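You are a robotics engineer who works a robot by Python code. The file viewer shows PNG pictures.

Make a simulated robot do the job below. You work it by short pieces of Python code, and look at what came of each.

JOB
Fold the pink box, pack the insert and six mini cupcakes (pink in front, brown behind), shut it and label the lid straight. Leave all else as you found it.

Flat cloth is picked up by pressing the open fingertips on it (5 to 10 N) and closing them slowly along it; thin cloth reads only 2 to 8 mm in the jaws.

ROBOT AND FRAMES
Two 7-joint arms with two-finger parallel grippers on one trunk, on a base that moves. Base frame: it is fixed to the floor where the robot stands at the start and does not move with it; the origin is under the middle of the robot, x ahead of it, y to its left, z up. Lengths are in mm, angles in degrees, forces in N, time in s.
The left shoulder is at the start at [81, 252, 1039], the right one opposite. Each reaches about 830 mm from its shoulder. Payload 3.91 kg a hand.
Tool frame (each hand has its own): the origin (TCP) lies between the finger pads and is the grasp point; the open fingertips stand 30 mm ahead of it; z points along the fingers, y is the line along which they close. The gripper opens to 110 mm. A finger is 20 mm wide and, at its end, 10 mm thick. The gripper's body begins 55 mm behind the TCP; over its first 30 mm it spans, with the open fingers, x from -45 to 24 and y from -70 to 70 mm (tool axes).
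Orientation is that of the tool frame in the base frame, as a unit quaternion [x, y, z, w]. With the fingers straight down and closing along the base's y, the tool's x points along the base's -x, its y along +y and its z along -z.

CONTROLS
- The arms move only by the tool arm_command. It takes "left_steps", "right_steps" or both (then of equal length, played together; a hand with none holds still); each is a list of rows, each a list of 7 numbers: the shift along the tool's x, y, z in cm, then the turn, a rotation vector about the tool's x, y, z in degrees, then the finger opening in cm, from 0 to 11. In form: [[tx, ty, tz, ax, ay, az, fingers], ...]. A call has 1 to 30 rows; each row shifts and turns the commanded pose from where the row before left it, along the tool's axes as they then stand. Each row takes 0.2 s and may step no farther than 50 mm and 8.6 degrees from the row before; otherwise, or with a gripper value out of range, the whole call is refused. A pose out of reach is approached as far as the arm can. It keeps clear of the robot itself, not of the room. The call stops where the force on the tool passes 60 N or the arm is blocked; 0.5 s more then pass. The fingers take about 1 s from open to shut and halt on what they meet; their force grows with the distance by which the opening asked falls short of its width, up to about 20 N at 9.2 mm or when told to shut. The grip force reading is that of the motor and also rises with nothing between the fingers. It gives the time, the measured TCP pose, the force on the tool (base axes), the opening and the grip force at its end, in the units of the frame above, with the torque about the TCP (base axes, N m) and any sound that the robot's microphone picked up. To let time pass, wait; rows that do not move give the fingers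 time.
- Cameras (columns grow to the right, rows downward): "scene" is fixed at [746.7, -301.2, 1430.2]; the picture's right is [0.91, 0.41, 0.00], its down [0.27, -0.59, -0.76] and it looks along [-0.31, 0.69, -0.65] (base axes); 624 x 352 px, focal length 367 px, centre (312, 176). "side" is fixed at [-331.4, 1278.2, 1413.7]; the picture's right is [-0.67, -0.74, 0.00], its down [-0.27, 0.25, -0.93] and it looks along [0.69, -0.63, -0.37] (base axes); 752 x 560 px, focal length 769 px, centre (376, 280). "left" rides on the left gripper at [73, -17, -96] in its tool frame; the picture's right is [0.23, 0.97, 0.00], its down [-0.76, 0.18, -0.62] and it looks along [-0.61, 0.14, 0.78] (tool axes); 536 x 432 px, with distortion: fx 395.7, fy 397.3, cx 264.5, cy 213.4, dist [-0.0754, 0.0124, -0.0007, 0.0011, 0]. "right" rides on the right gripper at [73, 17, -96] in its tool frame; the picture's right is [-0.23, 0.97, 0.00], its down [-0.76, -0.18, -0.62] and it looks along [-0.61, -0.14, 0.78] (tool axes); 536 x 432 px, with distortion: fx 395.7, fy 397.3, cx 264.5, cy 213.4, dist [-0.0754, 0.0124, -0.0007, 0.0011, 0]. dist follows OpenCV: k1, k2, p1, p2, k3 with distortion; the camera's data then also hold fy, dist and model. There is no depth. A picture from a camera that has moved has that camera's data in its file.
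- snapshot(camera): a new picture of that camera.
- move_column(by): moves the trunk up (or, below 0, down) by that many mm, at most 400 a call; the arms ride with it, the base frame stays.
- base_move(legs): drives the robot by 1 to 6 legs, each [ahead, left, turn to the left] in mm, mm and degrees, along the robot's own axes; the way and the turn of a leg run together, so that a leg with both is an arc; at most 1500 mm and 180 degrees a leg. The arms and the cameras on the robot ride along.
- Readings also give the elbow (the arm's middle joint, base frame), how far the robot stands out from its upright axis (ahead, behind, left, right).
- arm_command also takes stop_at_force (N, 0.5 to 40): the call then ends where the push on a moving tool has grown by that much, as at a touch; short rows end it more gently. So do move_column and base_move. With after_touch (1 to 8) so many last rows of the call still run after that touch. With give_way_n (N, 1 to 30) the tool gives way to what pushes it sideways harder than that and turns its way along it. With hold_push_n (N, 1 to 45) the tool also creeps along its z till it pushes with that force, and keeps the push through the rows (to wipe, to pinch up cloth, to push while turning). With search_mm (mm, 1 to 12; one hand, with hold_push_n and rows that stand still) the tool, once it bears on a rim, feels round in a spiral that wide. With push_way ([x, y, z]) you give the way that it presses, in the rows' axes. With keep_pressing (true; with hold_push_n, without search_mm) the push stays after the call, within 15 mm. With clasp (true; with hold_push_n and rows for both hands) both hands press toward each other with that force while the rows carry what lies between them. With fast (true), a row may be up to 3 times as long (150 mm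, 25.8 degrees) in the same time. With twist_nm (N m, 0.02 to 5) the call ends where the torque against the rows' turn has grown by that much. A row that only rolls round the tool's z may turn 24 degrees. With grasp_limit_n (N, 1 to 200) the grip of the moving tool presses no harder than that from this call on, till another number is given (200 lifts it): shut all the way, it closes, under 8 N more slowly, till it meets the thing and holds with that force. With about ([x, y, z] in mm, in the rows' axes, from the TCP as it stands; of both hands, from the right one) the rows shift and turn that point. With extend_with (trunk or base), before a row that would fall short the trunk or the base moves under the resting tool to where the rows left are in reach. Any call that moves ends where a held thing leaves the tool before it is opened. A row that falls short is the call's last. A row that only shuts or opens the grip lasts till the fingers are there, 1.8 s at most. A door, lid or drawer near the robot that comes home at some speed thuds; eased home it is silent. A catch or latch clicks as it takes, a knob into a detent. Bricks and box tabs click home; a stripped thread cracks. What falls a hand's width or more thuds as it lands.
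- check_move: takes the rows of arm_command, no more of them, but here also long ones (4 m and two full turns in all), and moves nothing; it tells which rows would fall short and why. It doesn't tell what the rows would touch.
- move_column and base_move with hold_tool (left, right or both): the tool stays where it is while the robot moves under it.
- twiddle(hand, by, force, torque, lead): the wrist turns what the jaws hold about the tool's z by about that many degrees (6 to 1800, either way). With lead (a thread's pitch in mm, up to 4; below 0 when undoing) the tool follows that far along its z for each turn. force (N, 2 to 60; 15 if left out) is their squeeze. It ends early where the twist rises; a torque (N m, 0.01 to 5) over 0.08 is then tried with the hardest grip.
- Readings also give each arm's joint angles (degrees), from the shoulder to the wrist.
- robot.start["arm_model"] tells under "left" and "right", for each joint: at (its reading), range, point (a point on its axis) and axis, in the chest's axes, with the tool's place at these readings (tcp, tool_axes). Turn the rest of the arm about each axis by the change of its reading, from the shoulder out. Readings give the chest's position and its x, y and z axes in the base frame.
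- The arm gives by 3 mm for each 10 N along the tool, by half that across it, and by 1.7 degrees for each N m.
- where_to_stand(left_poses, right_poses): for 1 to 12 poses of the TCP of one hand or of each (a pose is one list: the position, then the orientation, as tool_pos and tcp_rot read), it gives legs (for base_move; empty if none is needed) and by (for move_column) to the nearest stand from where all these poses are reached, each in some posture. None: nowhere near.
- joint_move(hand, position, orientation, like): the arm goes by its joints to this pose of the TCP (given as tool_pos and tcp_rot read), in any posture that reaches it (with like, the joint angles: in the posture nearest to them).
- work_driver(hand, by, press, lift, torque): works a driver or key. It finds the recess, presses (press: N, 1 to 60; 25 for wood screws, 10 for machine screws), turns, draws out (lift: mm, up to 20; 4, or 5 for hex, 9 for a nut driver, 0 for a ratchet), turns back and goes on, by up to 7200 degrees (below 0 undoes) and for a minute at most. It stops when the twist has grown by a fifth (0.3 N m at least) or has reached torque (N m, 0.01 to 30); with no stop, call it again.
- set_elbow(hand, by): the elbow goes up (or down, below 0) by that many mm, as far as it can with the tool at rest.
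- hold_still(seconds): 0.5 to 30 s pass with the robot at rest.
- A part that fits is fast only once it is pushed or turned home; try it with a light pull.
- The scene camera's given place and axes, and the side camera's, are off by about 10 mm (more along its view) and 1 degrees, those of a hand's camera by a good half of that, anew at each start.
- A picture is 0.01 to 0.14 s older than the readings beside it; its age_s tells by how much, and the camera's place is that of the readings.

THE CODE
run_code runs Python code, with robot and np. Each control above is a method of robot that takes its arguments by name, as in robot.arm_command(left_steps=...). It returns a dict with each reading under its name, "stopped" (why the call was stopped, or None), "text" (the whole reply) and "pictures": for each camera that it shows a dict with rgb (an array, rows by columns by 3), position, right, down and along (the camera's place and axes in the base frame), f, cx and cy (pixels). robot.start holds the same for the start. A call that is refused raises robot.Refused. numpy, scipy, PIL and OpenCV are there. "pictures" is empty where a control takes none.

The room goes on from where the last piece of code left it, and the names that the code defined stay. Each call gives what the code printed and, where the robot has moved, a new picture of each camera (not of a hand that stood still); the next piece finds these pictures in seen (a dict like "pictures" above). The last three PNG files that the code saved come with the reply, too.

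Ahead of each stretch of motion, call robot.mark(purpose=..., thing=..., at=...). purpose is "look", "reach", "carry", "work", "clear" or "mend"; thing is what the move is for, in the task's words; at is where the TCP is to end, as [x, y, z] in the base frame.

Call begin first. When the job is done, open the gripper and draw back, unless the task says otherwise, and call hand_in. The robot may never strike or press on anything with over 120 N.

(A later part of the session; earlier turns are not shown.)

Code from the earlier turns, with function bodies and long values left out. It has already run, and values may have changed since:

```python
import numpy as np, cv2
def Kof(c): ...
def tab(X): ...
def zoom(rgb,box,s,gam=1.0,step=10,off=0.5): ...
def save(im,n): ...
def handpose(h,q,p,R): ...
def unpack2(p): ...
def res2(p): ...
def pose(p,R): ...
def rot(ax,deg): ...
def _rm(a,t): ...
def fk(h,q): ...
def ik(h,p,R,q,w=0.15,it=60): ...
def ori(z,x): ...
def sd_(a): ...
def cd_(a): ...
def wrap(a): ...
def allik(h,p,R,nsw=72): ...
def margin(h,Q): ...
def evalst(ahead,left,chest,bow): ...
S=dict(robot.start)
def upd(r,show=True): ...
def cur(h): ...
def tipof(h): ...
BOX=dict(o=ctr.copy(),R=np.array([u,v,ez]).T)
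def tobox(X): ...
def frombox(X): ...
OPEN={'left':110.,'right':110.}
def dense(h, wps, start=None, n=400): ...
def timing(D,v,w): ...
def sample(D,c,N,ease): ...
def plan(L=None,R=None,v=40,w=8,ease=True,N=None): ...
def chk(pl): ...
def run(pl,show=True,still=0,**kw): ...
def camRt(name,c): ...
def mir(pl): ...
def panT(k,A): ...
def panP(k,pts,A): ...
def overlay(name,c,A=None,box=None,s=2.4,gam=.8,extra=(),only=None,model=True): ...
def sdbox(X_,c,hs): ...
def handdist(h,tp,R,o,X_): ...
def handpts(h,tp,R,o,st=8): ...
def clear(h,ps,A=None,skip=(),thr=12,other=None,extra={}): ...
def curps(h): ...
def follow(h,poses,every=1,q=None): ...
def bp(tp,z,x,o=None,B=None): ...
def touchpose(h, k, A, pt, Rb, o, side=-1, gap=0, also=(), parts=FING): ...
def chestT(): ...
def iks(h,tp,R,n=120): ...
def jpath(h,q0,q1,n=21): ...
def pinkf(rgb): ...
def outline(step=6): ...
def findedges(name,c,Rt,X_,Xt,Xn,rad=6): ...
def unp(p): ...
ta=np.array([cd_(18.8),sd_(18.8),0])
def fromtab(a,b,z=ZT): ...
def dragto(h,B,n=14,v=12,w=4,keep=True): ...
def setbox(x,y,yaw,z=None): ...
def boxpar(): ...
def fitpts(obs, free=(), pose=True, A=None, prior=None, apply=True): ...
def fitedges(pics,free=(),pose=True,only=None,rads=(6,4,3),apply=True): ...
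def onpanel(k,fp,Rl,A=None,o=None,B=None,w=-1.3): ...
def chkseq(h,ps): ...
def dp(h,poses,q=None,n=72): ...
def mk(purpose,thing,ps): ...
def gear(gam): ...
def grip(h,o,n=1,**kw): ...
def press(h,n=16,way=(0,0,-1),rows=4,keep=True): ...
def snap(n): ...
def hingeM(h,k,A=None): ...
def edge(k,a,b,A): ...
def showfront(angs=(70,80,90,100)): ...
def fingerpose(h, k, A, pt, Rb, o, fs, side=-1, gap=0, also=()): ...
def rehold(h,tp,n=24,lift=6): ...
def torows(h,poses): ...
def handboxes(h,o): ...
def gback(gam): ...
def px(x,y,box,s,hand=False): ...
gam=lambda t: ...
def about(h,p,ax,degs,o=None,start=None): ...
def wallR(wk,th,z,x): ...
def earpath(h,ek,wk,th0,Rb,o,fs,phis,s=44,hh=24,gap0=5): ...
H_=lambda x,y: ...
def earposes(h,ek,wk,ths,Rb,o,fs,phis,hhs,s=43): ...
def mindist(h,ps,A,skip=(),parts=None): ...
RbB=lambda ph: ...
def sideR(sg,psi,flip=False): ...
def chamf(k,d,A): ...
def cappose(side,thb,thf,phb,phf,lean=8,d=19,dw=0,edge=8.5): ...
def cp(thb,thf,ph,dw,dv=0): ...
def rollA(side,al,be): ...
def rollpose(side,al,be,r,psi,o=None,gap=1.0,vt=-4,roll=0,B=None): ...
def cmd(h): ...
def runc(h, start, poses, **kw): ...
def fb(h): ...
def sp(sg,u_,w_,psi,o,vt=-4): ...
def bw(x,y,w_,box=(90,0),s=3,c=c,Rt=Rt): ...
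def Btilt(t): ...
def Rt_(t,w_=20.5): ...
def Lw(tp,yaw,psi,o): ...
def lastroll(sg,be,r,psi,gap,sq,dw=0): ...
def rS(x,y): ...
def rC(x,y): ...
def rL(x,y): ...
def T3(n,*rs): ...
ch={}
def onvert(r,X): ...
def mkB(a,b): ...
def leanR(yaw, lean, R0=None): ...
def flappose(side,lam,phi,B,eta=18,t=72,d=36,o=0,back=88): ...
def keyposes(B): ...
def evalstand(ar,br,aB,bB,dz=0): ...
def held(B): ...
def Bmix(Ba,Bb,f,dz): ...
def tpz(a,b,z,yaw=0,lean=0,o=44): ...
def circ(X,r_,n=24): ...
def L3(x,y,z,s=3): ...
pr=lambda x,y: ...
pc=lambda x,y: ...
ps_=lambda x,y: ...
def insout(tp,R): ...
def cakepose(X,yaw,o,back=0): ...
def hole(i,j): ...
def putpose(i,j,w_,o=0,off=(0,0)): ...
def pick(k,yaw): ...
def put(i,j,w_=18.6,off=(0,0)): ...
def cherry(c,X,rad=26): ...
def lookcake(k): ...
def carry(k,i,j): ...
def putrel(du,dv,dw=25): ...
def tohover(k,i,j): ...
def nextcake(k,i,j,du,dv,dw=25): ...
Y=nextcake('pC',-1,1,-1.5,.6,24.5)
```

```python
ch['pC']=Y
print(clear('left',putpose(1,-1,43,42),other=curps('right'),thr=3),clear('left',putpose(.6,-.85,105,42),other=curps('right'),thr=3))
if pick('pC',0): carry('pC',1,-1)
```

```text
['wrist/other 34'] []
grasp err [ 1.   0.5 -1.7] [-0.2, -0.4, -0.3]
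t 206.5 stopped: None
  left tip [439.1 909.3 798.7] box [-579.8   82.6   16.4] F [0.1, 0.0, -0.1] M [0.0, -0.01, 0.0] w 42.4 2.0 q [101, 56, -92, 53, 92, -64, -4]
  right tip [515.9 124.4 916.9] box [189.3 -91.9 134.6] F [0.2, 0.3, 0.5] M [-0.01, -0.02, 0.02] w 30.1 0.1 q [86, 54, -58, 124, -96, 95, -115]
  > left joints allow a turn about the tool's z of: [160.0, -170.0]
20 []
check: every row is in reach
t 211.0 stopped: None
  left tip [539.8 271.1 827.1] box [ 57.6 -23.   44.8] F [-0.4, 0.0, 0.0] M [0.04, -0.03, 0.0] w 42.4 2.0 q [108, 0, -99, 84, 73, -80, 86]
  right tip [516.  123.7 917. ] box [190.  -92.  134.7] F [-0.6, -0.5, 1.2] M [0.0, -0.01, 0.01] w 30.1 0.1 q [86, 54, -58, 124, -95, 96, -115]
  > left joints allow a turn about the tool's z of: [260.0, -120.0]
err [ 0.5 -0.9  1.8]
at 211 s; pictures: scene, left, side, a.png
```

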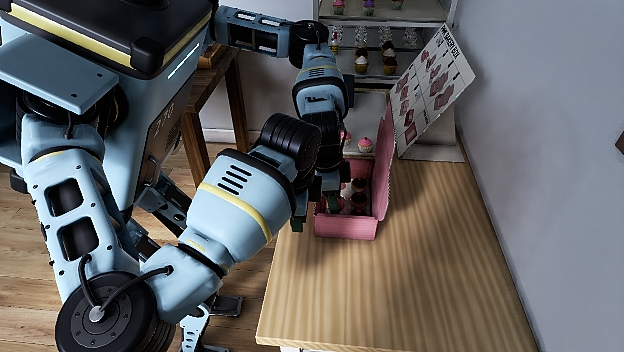

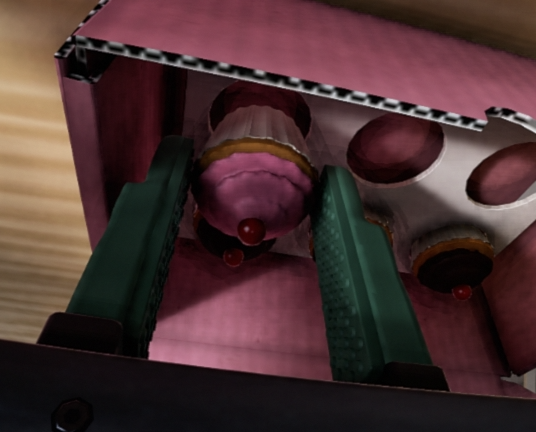

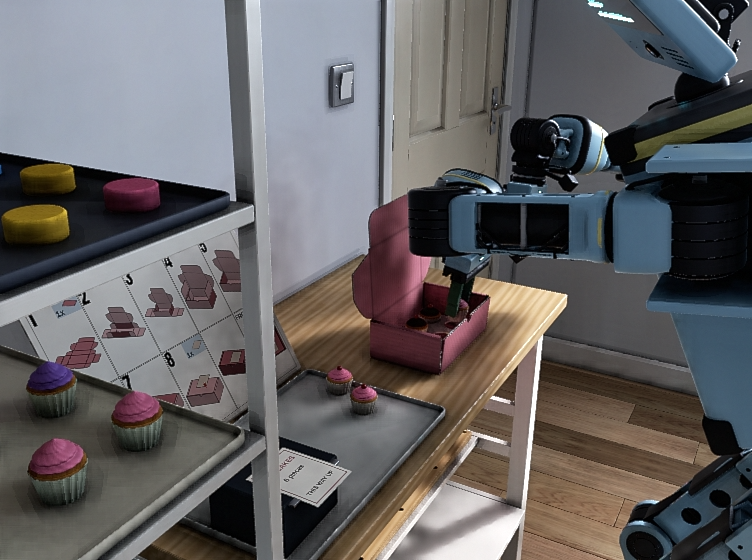

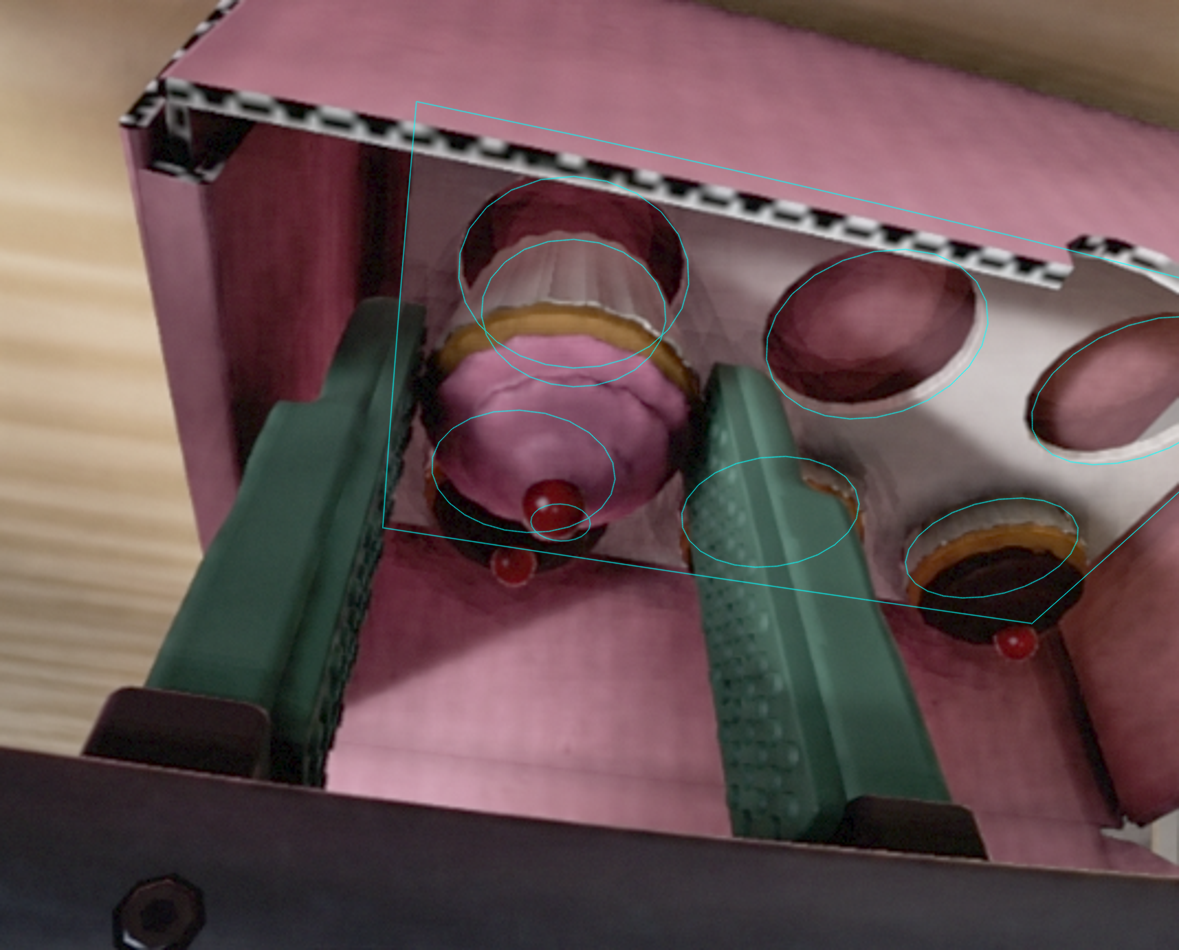

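```python
Y=nextcake('pA',1,-1,-.1,.2,25.3)
```

```text
put at [ 56.6 -22.8  19. ] [0.7, 0.5, -0.4] 42.4 None
[]
11 []
check: every row is in reach
t 215.4 stopped: None
  left tip [434.2 588.2 846.7] box [-276.6  -23.2   64.4] F [-0.3, -0.1, 0.2] M [0.01, 0.02, -0.01] w 62.5 0.0 q [109, 55, -98, 114, 72, -75, 63]
  right tip [517.6 124.  918. ] box [190.2 -90.4 135.7] F [0.2, 0.5, 0.9] M [0.0, 0.0, 0.0] w 30.1 0.0 q [86, 54, -58, 124, -95, 95, -115]
  > left joints allow a turn about the tool's z of: [240.0, -110.0]
cherry [250. 150.] [21, 21, 337] tab [142.2 630.3 825.8] was [143.9 631.  825.8]
at 215 s; pictures: scene, left, side, a.png, b.png
```

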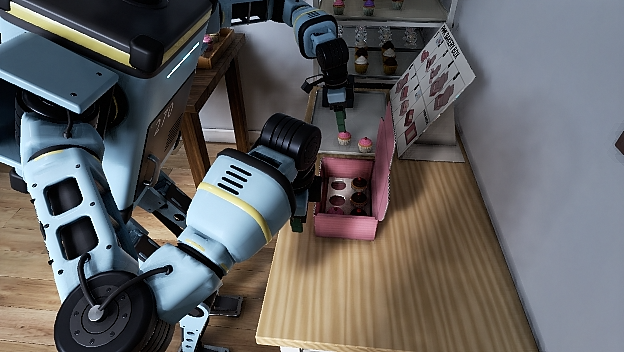

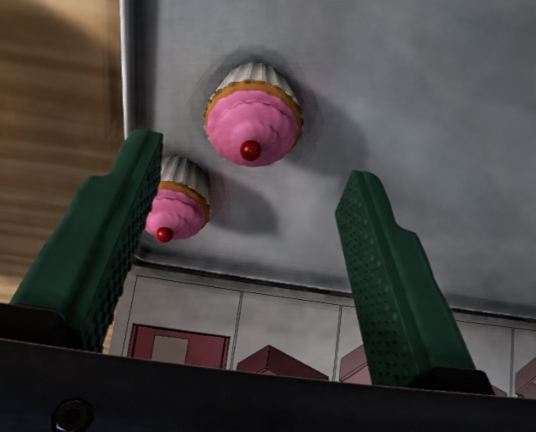

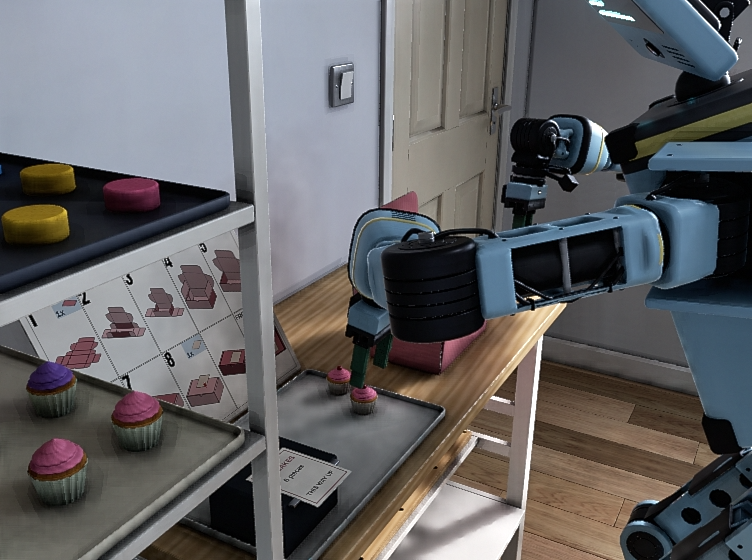

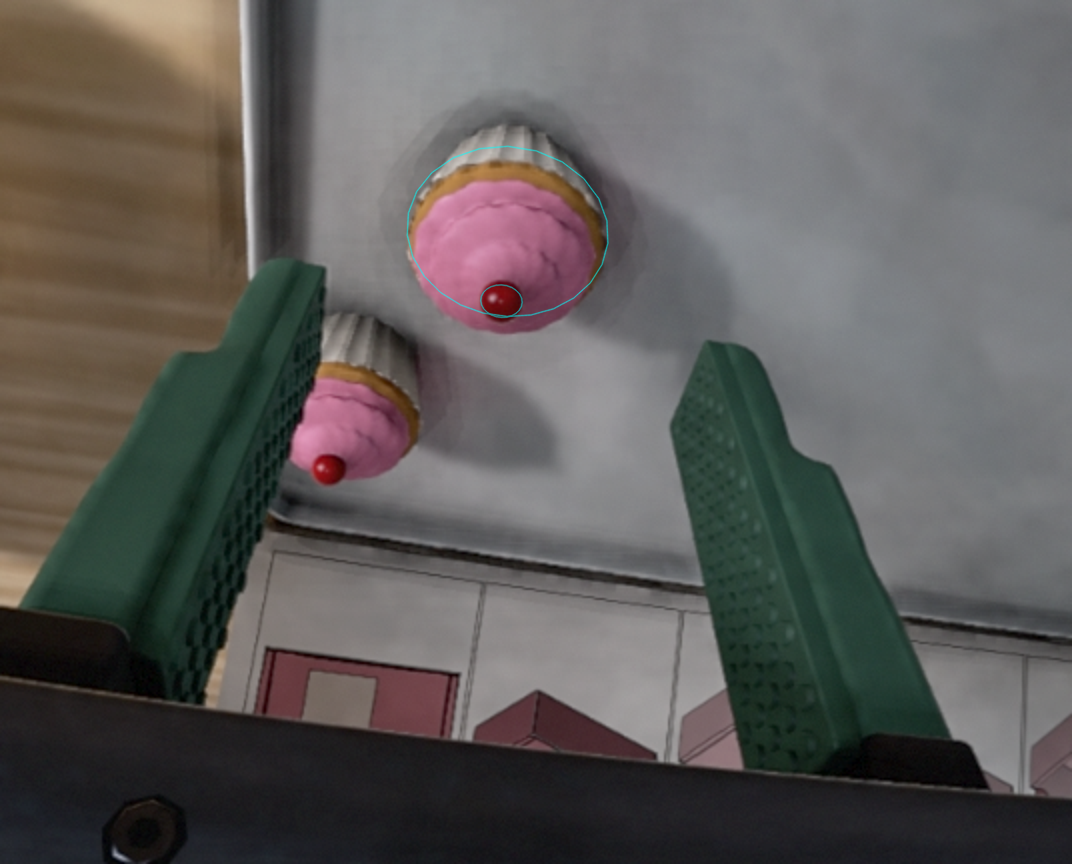

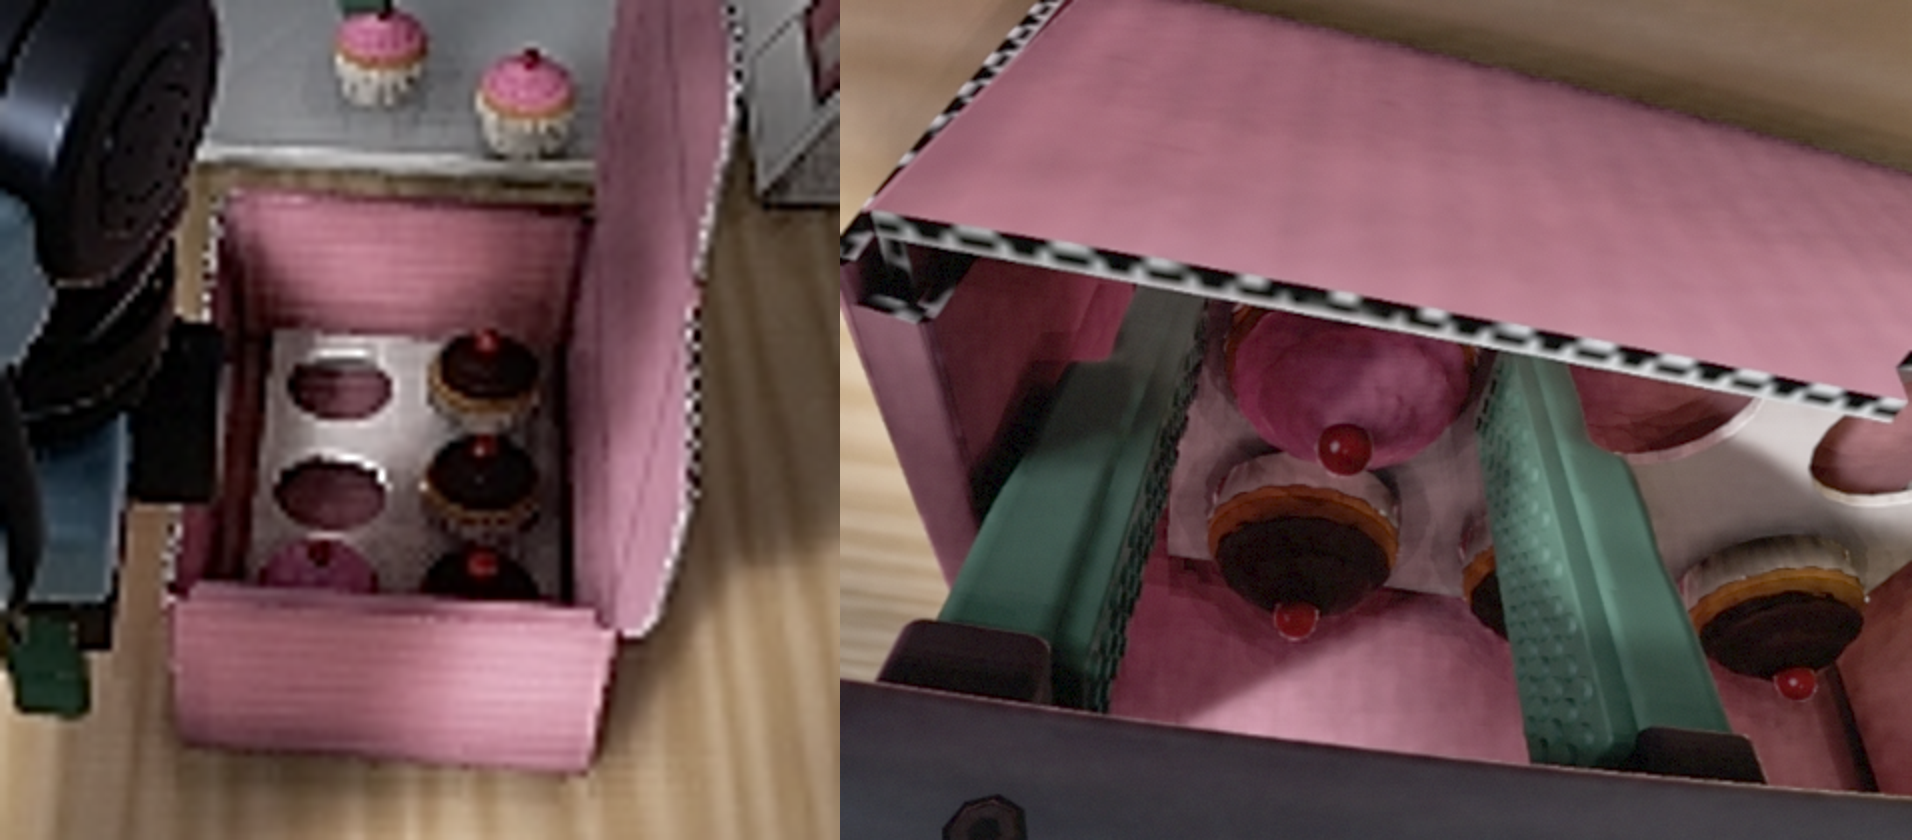

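```python
ch['pA']=Y
if pick('pA',0): carry('pA',0,-1)
```

```text
grasp err [-0.5 -2.   0.6] [0.5, 0.4, 0.9]
t 218.4 stopped: None
  left tip [441.  587.6 801. ] box [-274.   -16.9   18.7] F [0.5, 0.1, 0.9] M [0.04, -0.03, 0.0] w 42.4 3.8 q [105, 52, -101, 110, 68, -70, 63]
  right tip [517.5 124.1 918. ] box [190.1 -90.4 135.7] F [0.0, -0.5, -0.2] M [0.02, -0.01, -0.03] w 30.1 0.1 q [86, 54, -58, 124, -95, 95, -115]
  > left joints allow a turn about the tool's z of: [240.0, -110.0]
11 []
check: every row is in reach
t 221.0 stopped: None
  left tip [523.8 326.9 827.2] box [ -0.4 -20.5  44.9] F [0.2, -0.5, -1.0] M [-0.04, 0.01, -0.02] w 42.4 4.1 q [108, 10, -99, 94, 72, -79, 86]
  right tip [517.4 124.1 918.2] box [190.1 -90.5 135.9] F [-0.2, -0.1, 0.5] M [-0.02, 0.05, 0.0] w 30.1 0.0 q [86, 54, -58, 124, -95, 96, -115]
  > left joints allow a turn about the tool's z of: [260.0, -120.0]
err [-0.1  1.6  1.9]
at 221 s; pictures: scene, left, side, a.png
```

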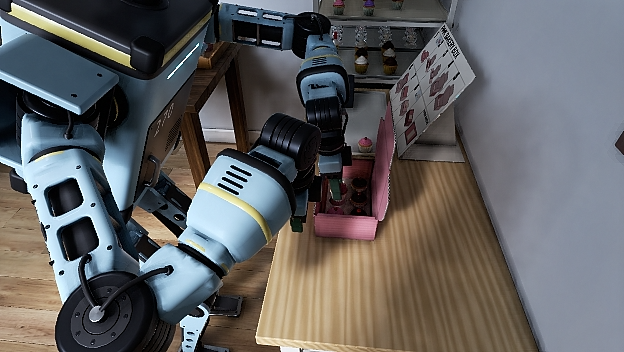

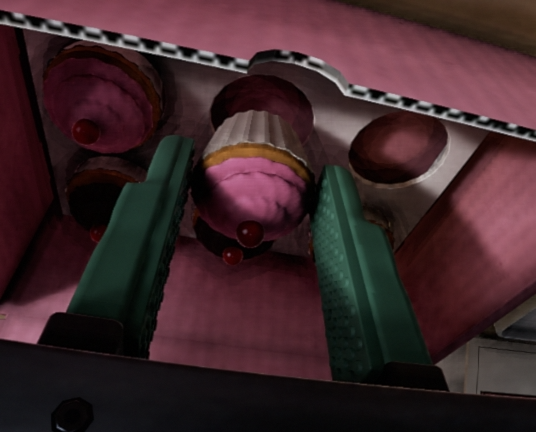

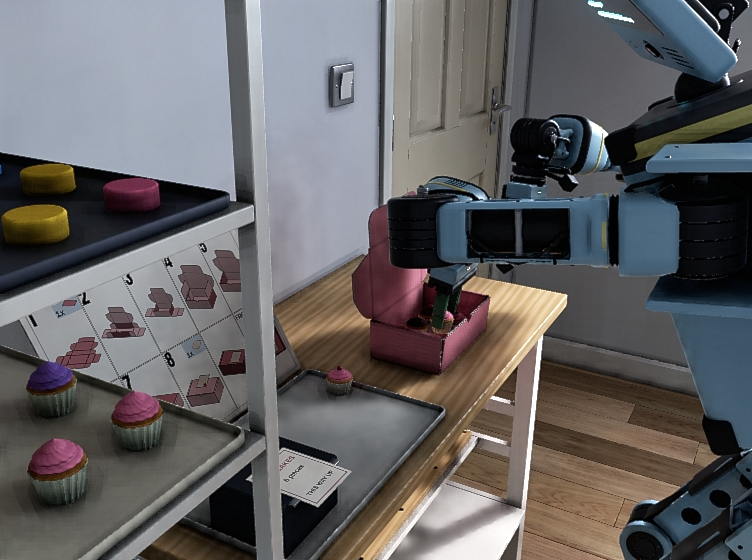

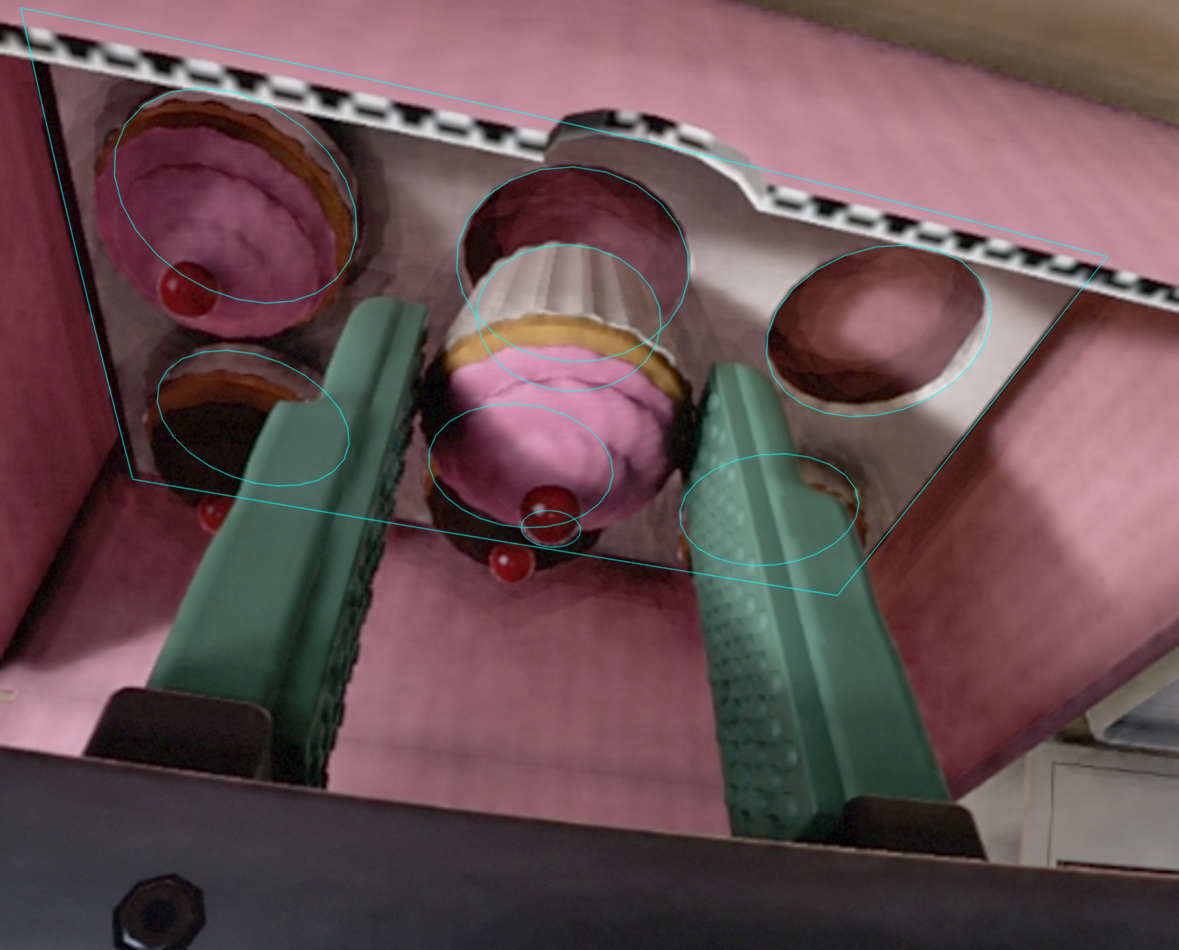

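```python
Y=nextcake('pB',0,-1,-.8,-2.3,25.3)
```

```text
put at [ -2.4 -23.6  19.8] [0.5, -0.1, 0.7] 42.4 None
[]
9 []
check: every row is in reach
t 225.3 stopped: None
  left tip [505.1 576.1 847.7] box [-242.8   40.3   65.4] F [-0.2, 1.1, 0.4] M [0.01, -0.01, -0.01] w 61.9 0.1 q [111, 44, -98, 100, 76, -74, 58]
  right tip [517.5 124.1 918.1] box [190.1 -90.4 135.8] F [-1.0, 0.3, -0.1] M [-0.03, -0.01, 0.01] w 30.1 0.0 q [86, 54, -58, 124, -95, 95, -115]
  > left joints allow a turn about the tool's z of: [230.0, -120.0]
cherry [255. 152.] [21, 21, 329] tab [208.6 598.2 825.8] was [206.8 597.6 826. ]
at 225 s; pictures: scene, left, side, a.png, b.png
```

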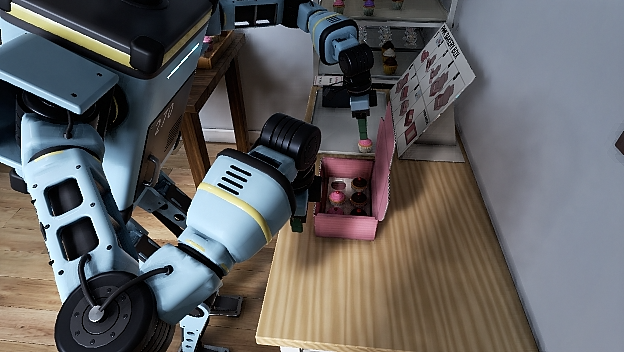

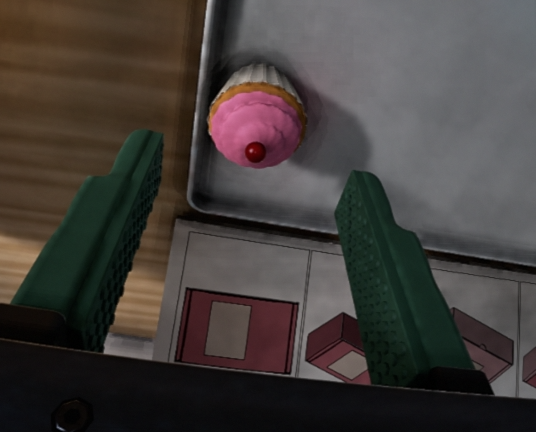

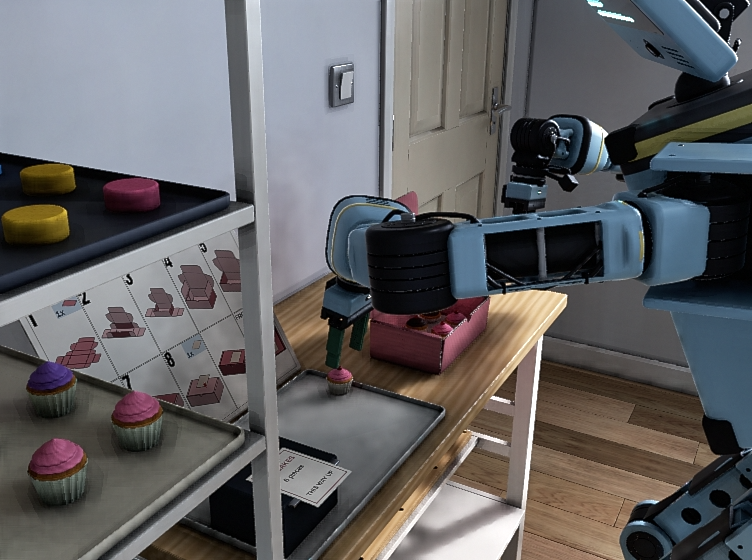

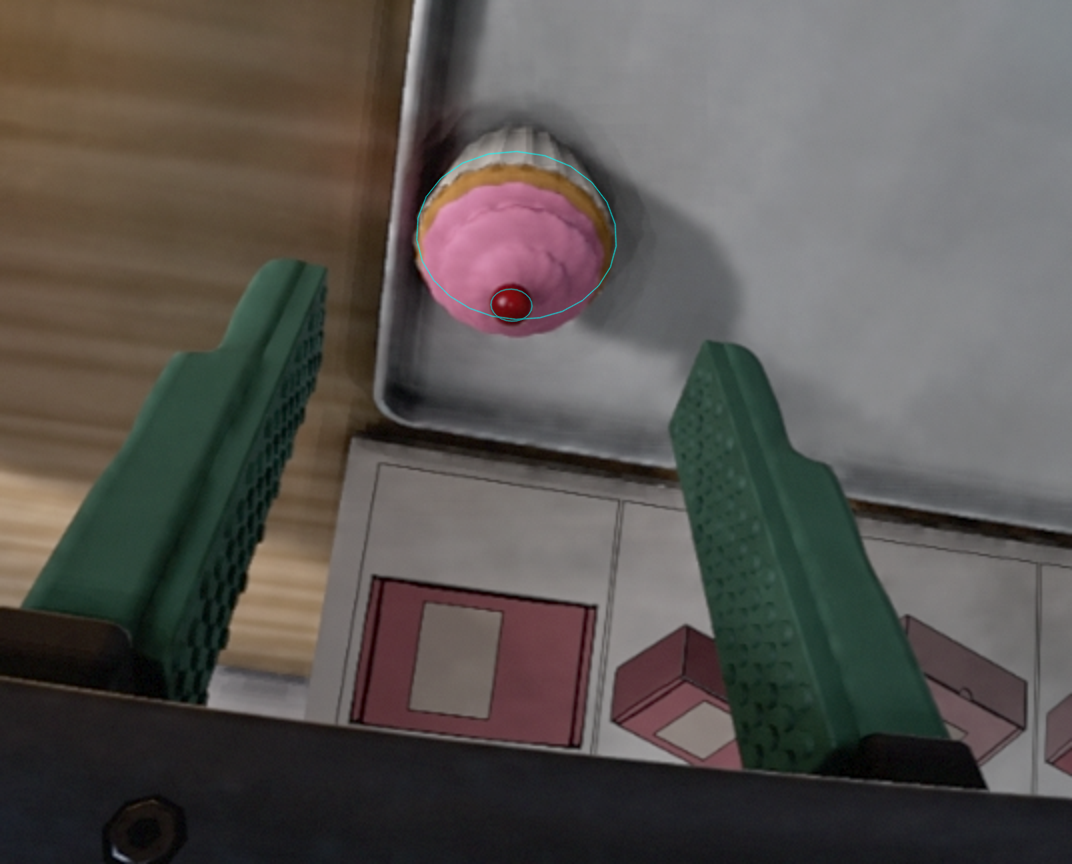

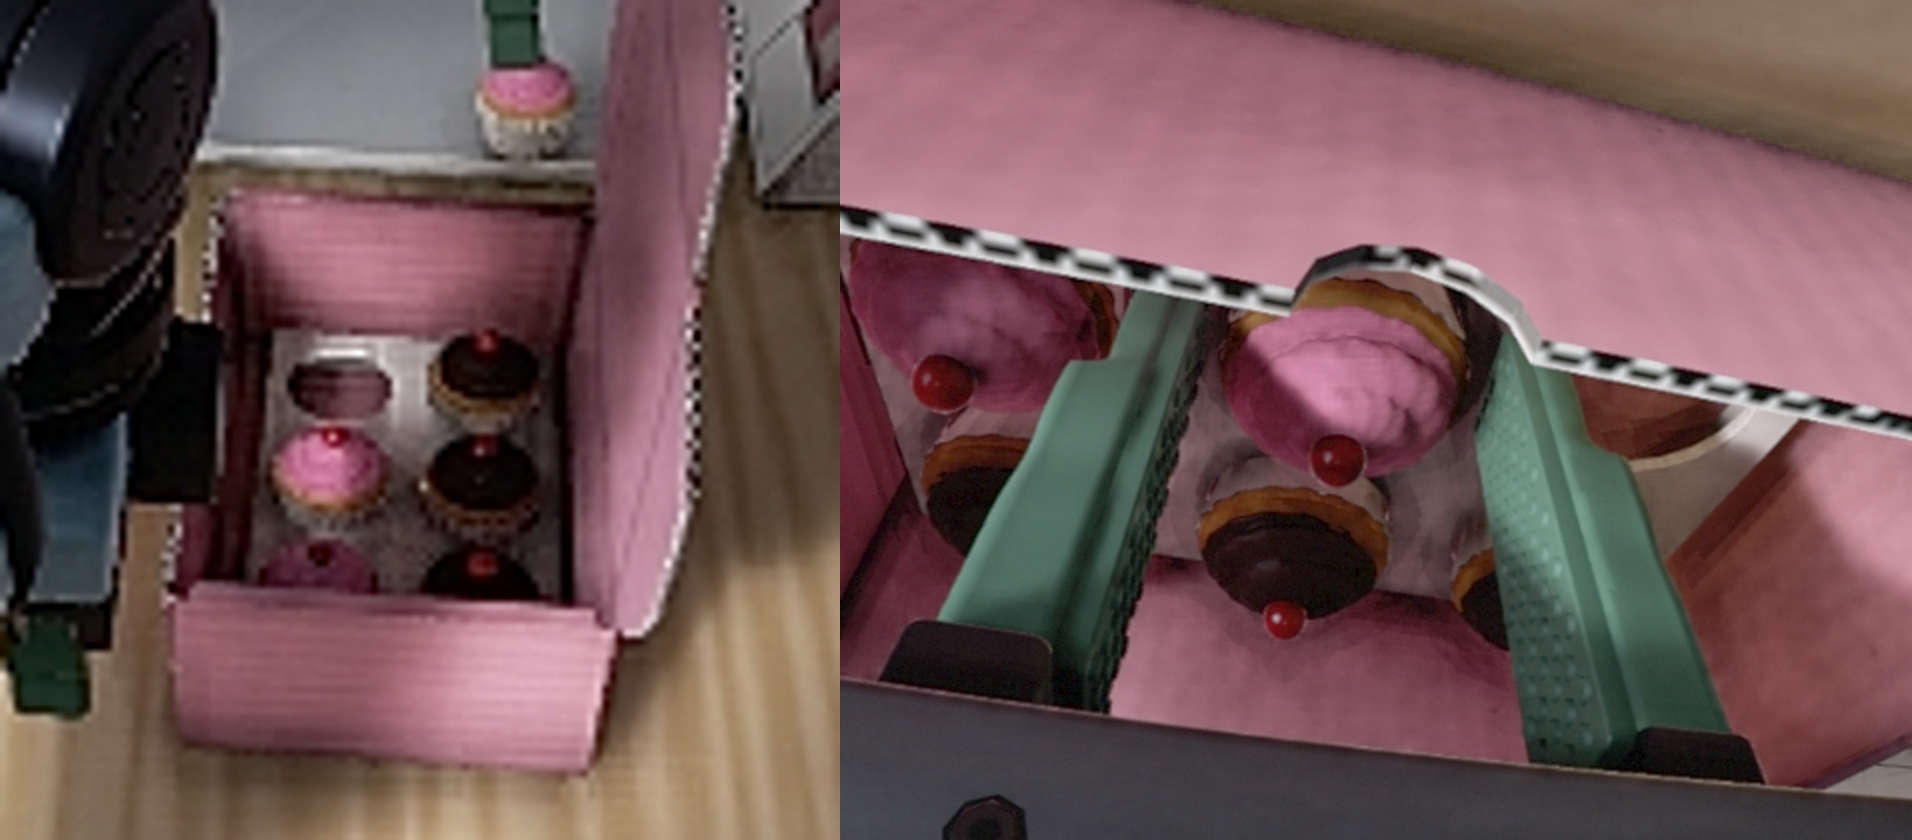

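```python
cCard=snap('left'); ch['pB']=Y-.7*ta
if pick('pB',0): carry('pB',-1,-1)
save(zoom(cCard['rgb'],(160,270,320,390),8,gam=.7,step=20),'b.png')
```

```text
grasp err [ 2.   0.5 -0.1] [-0.9, 0.3, 0.2]
t 228.1 stopped: None
  left tip [515.3 581.3 800.1] box [-244.5   51.5   17.8] F [-0.2, 0.4, -0.7] M [-0.01, 0.03, 0.0] w 42.3 2.6 q [106, 41, -99, 94, 72, -70, 57]
  right tip [517.5 124.1 918. ] box [190.1 -90.4 135.7] F [0.8, 0.1, 0.4] M [0.0, 0.01, 0.06] w 30.1 0.0 q [86, 54, -58, 124, -95, 95, -115]
  > left joints allow a turn about the tool's z of: [230.0, -120.0]
9 []
check: every row is in reach
t 230.3 stopped: None
  left tip [503.3 378.9 825.7] box [-56.2 -23.6  43.4] F [-0.3, 0.4, -0.3] M [0.01, -0.03, -0.04] w 42.3 2.9 q [108, 20, -100, 102, 70, -78, 85]
  right tip [517.5 124.1 918.3] box [190.1 -90.4 136. ] F [-0.3, 0.0, -0.5] M [-0.02, 0.01, 0.0] w 30.1 0.1 q [86, 54, -58, 124, -95, 95, -115]
  > left joints allow a turn about the tool's z of: [260.0, -110.0]
err [ 1.5 -1.4  0.4]
at 230 s; pictures: scene, left, side, a.png, b.png
```

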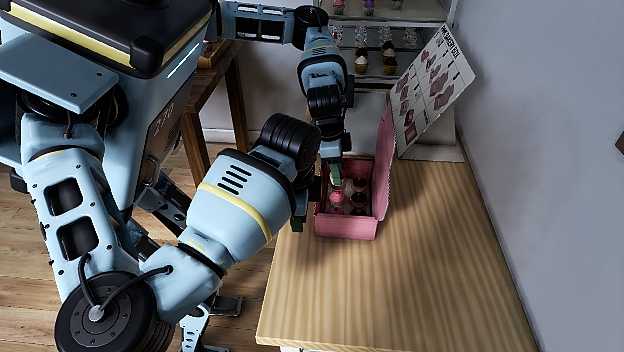

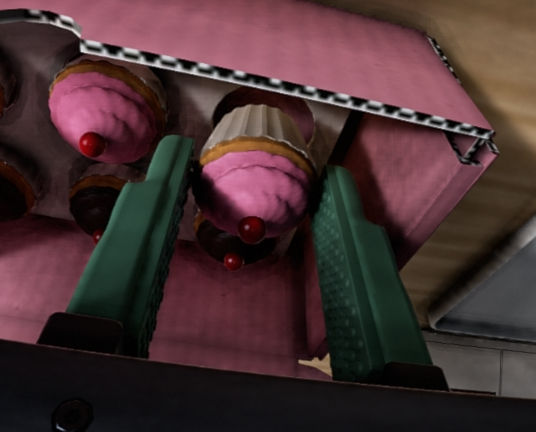

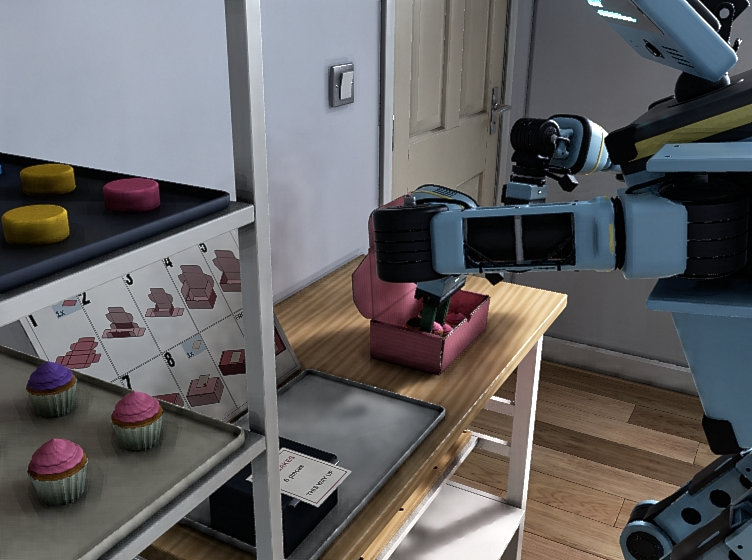

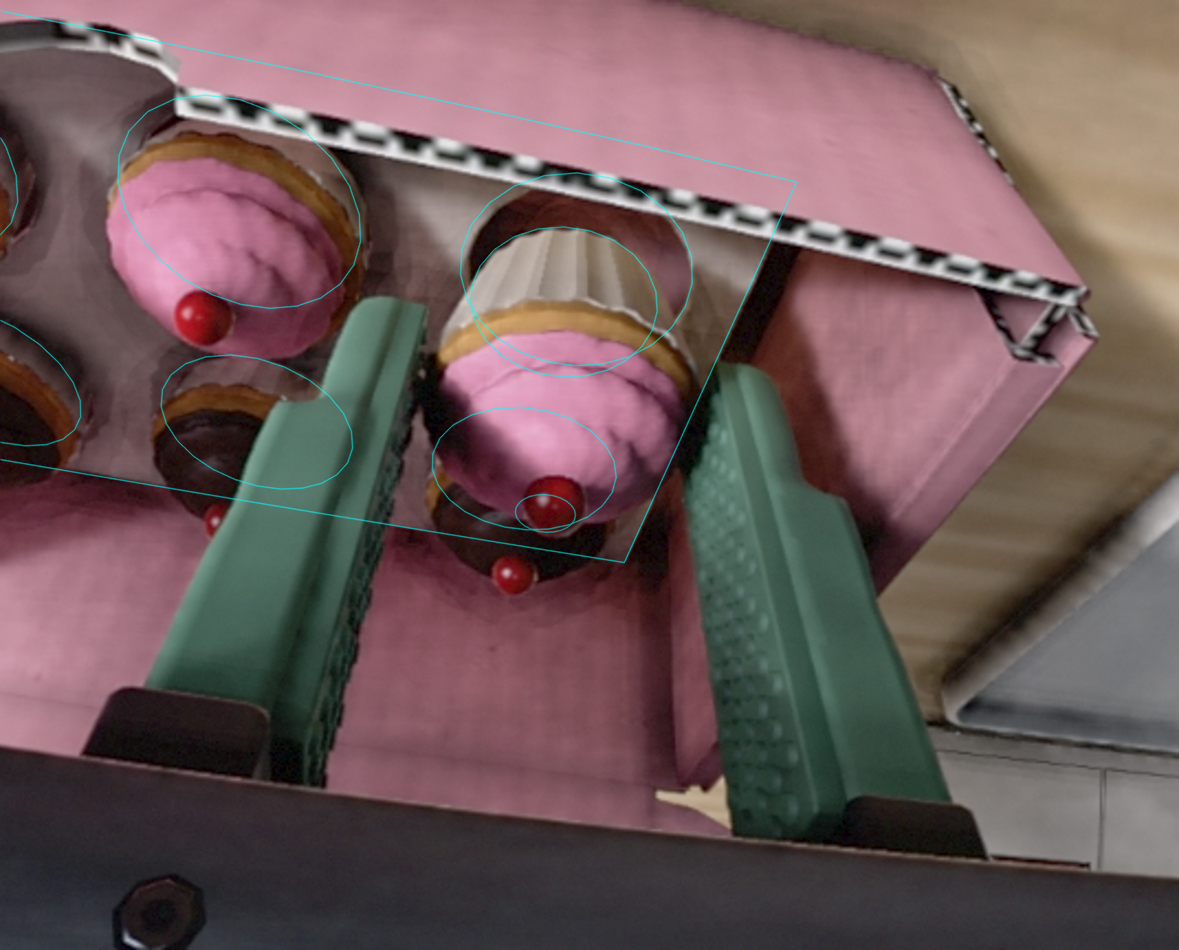

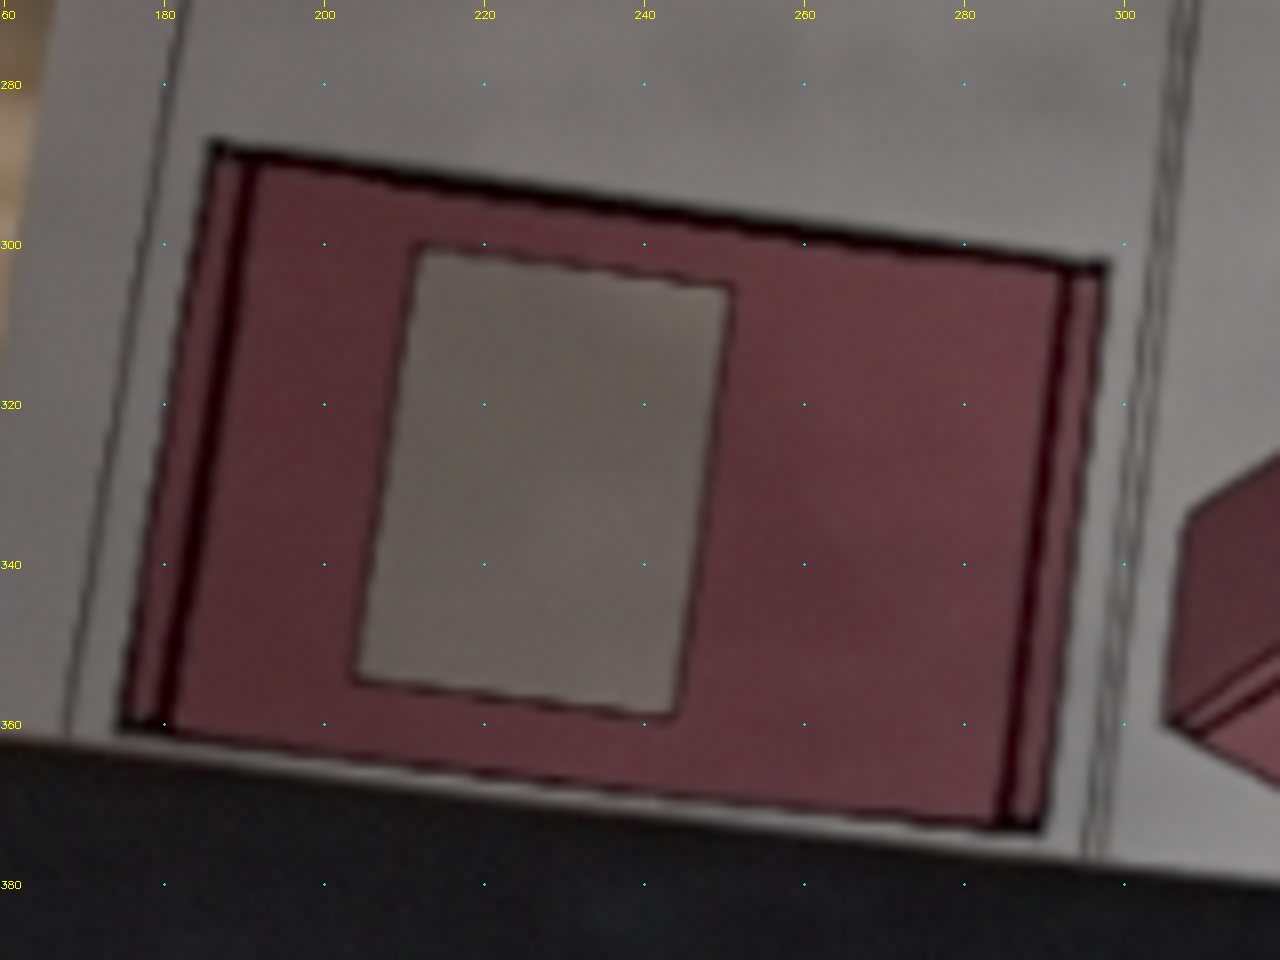

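```python
ok=putrel(-1.2,2.2,24.8)
def und(p): return cv2.undistortPoints(np.array([[px(*p,(160,270),8,True)]],float),Kof(cCard),np.array(cCard['dist'],float))[0,0]
Hm,_=cv2.findHomography(np.array([und(p) for p in((212,142),(1110,263),(1043,834),(118,728))]),np.array([(108.75,-68),(-108.75,-68),(-108.75,68),(108.75,68)],float))
LC=cv2.perspectiveTransform(np.array([[und(p) for p in((418,243),(734,287),(677,719),(355,681))]]),Hm)[0]; print(LC,LC.mean(0))
cs_={n:snap(n) for n in('scene','side','left','right')}
save(np.hstack([overlay('left',cs_['left'],s=1.7,gam=.6),overlay('right',cs_['right'],s=1.7,gam=.6)]),'a.png')
save(np.hstack([overlay('scene',cs_['scene'],box=(290,90,410,258),s=5),overlay('side',cs_['side'],box=(330,175,510,385),s=4)]),'b.png')
```

```text
put at [-57.6 -20.1  19. ] [0.1, 0.7, -1.0] 42.3 None
[]
[[ 57.4 -51.1]
 [-18.5 -50.6]
 [-18.8  50.9]
 [ 56.7  51. ]] [19.2  0. ]
at 232 s; pictures: scene, left, side, a.png, b.png
```

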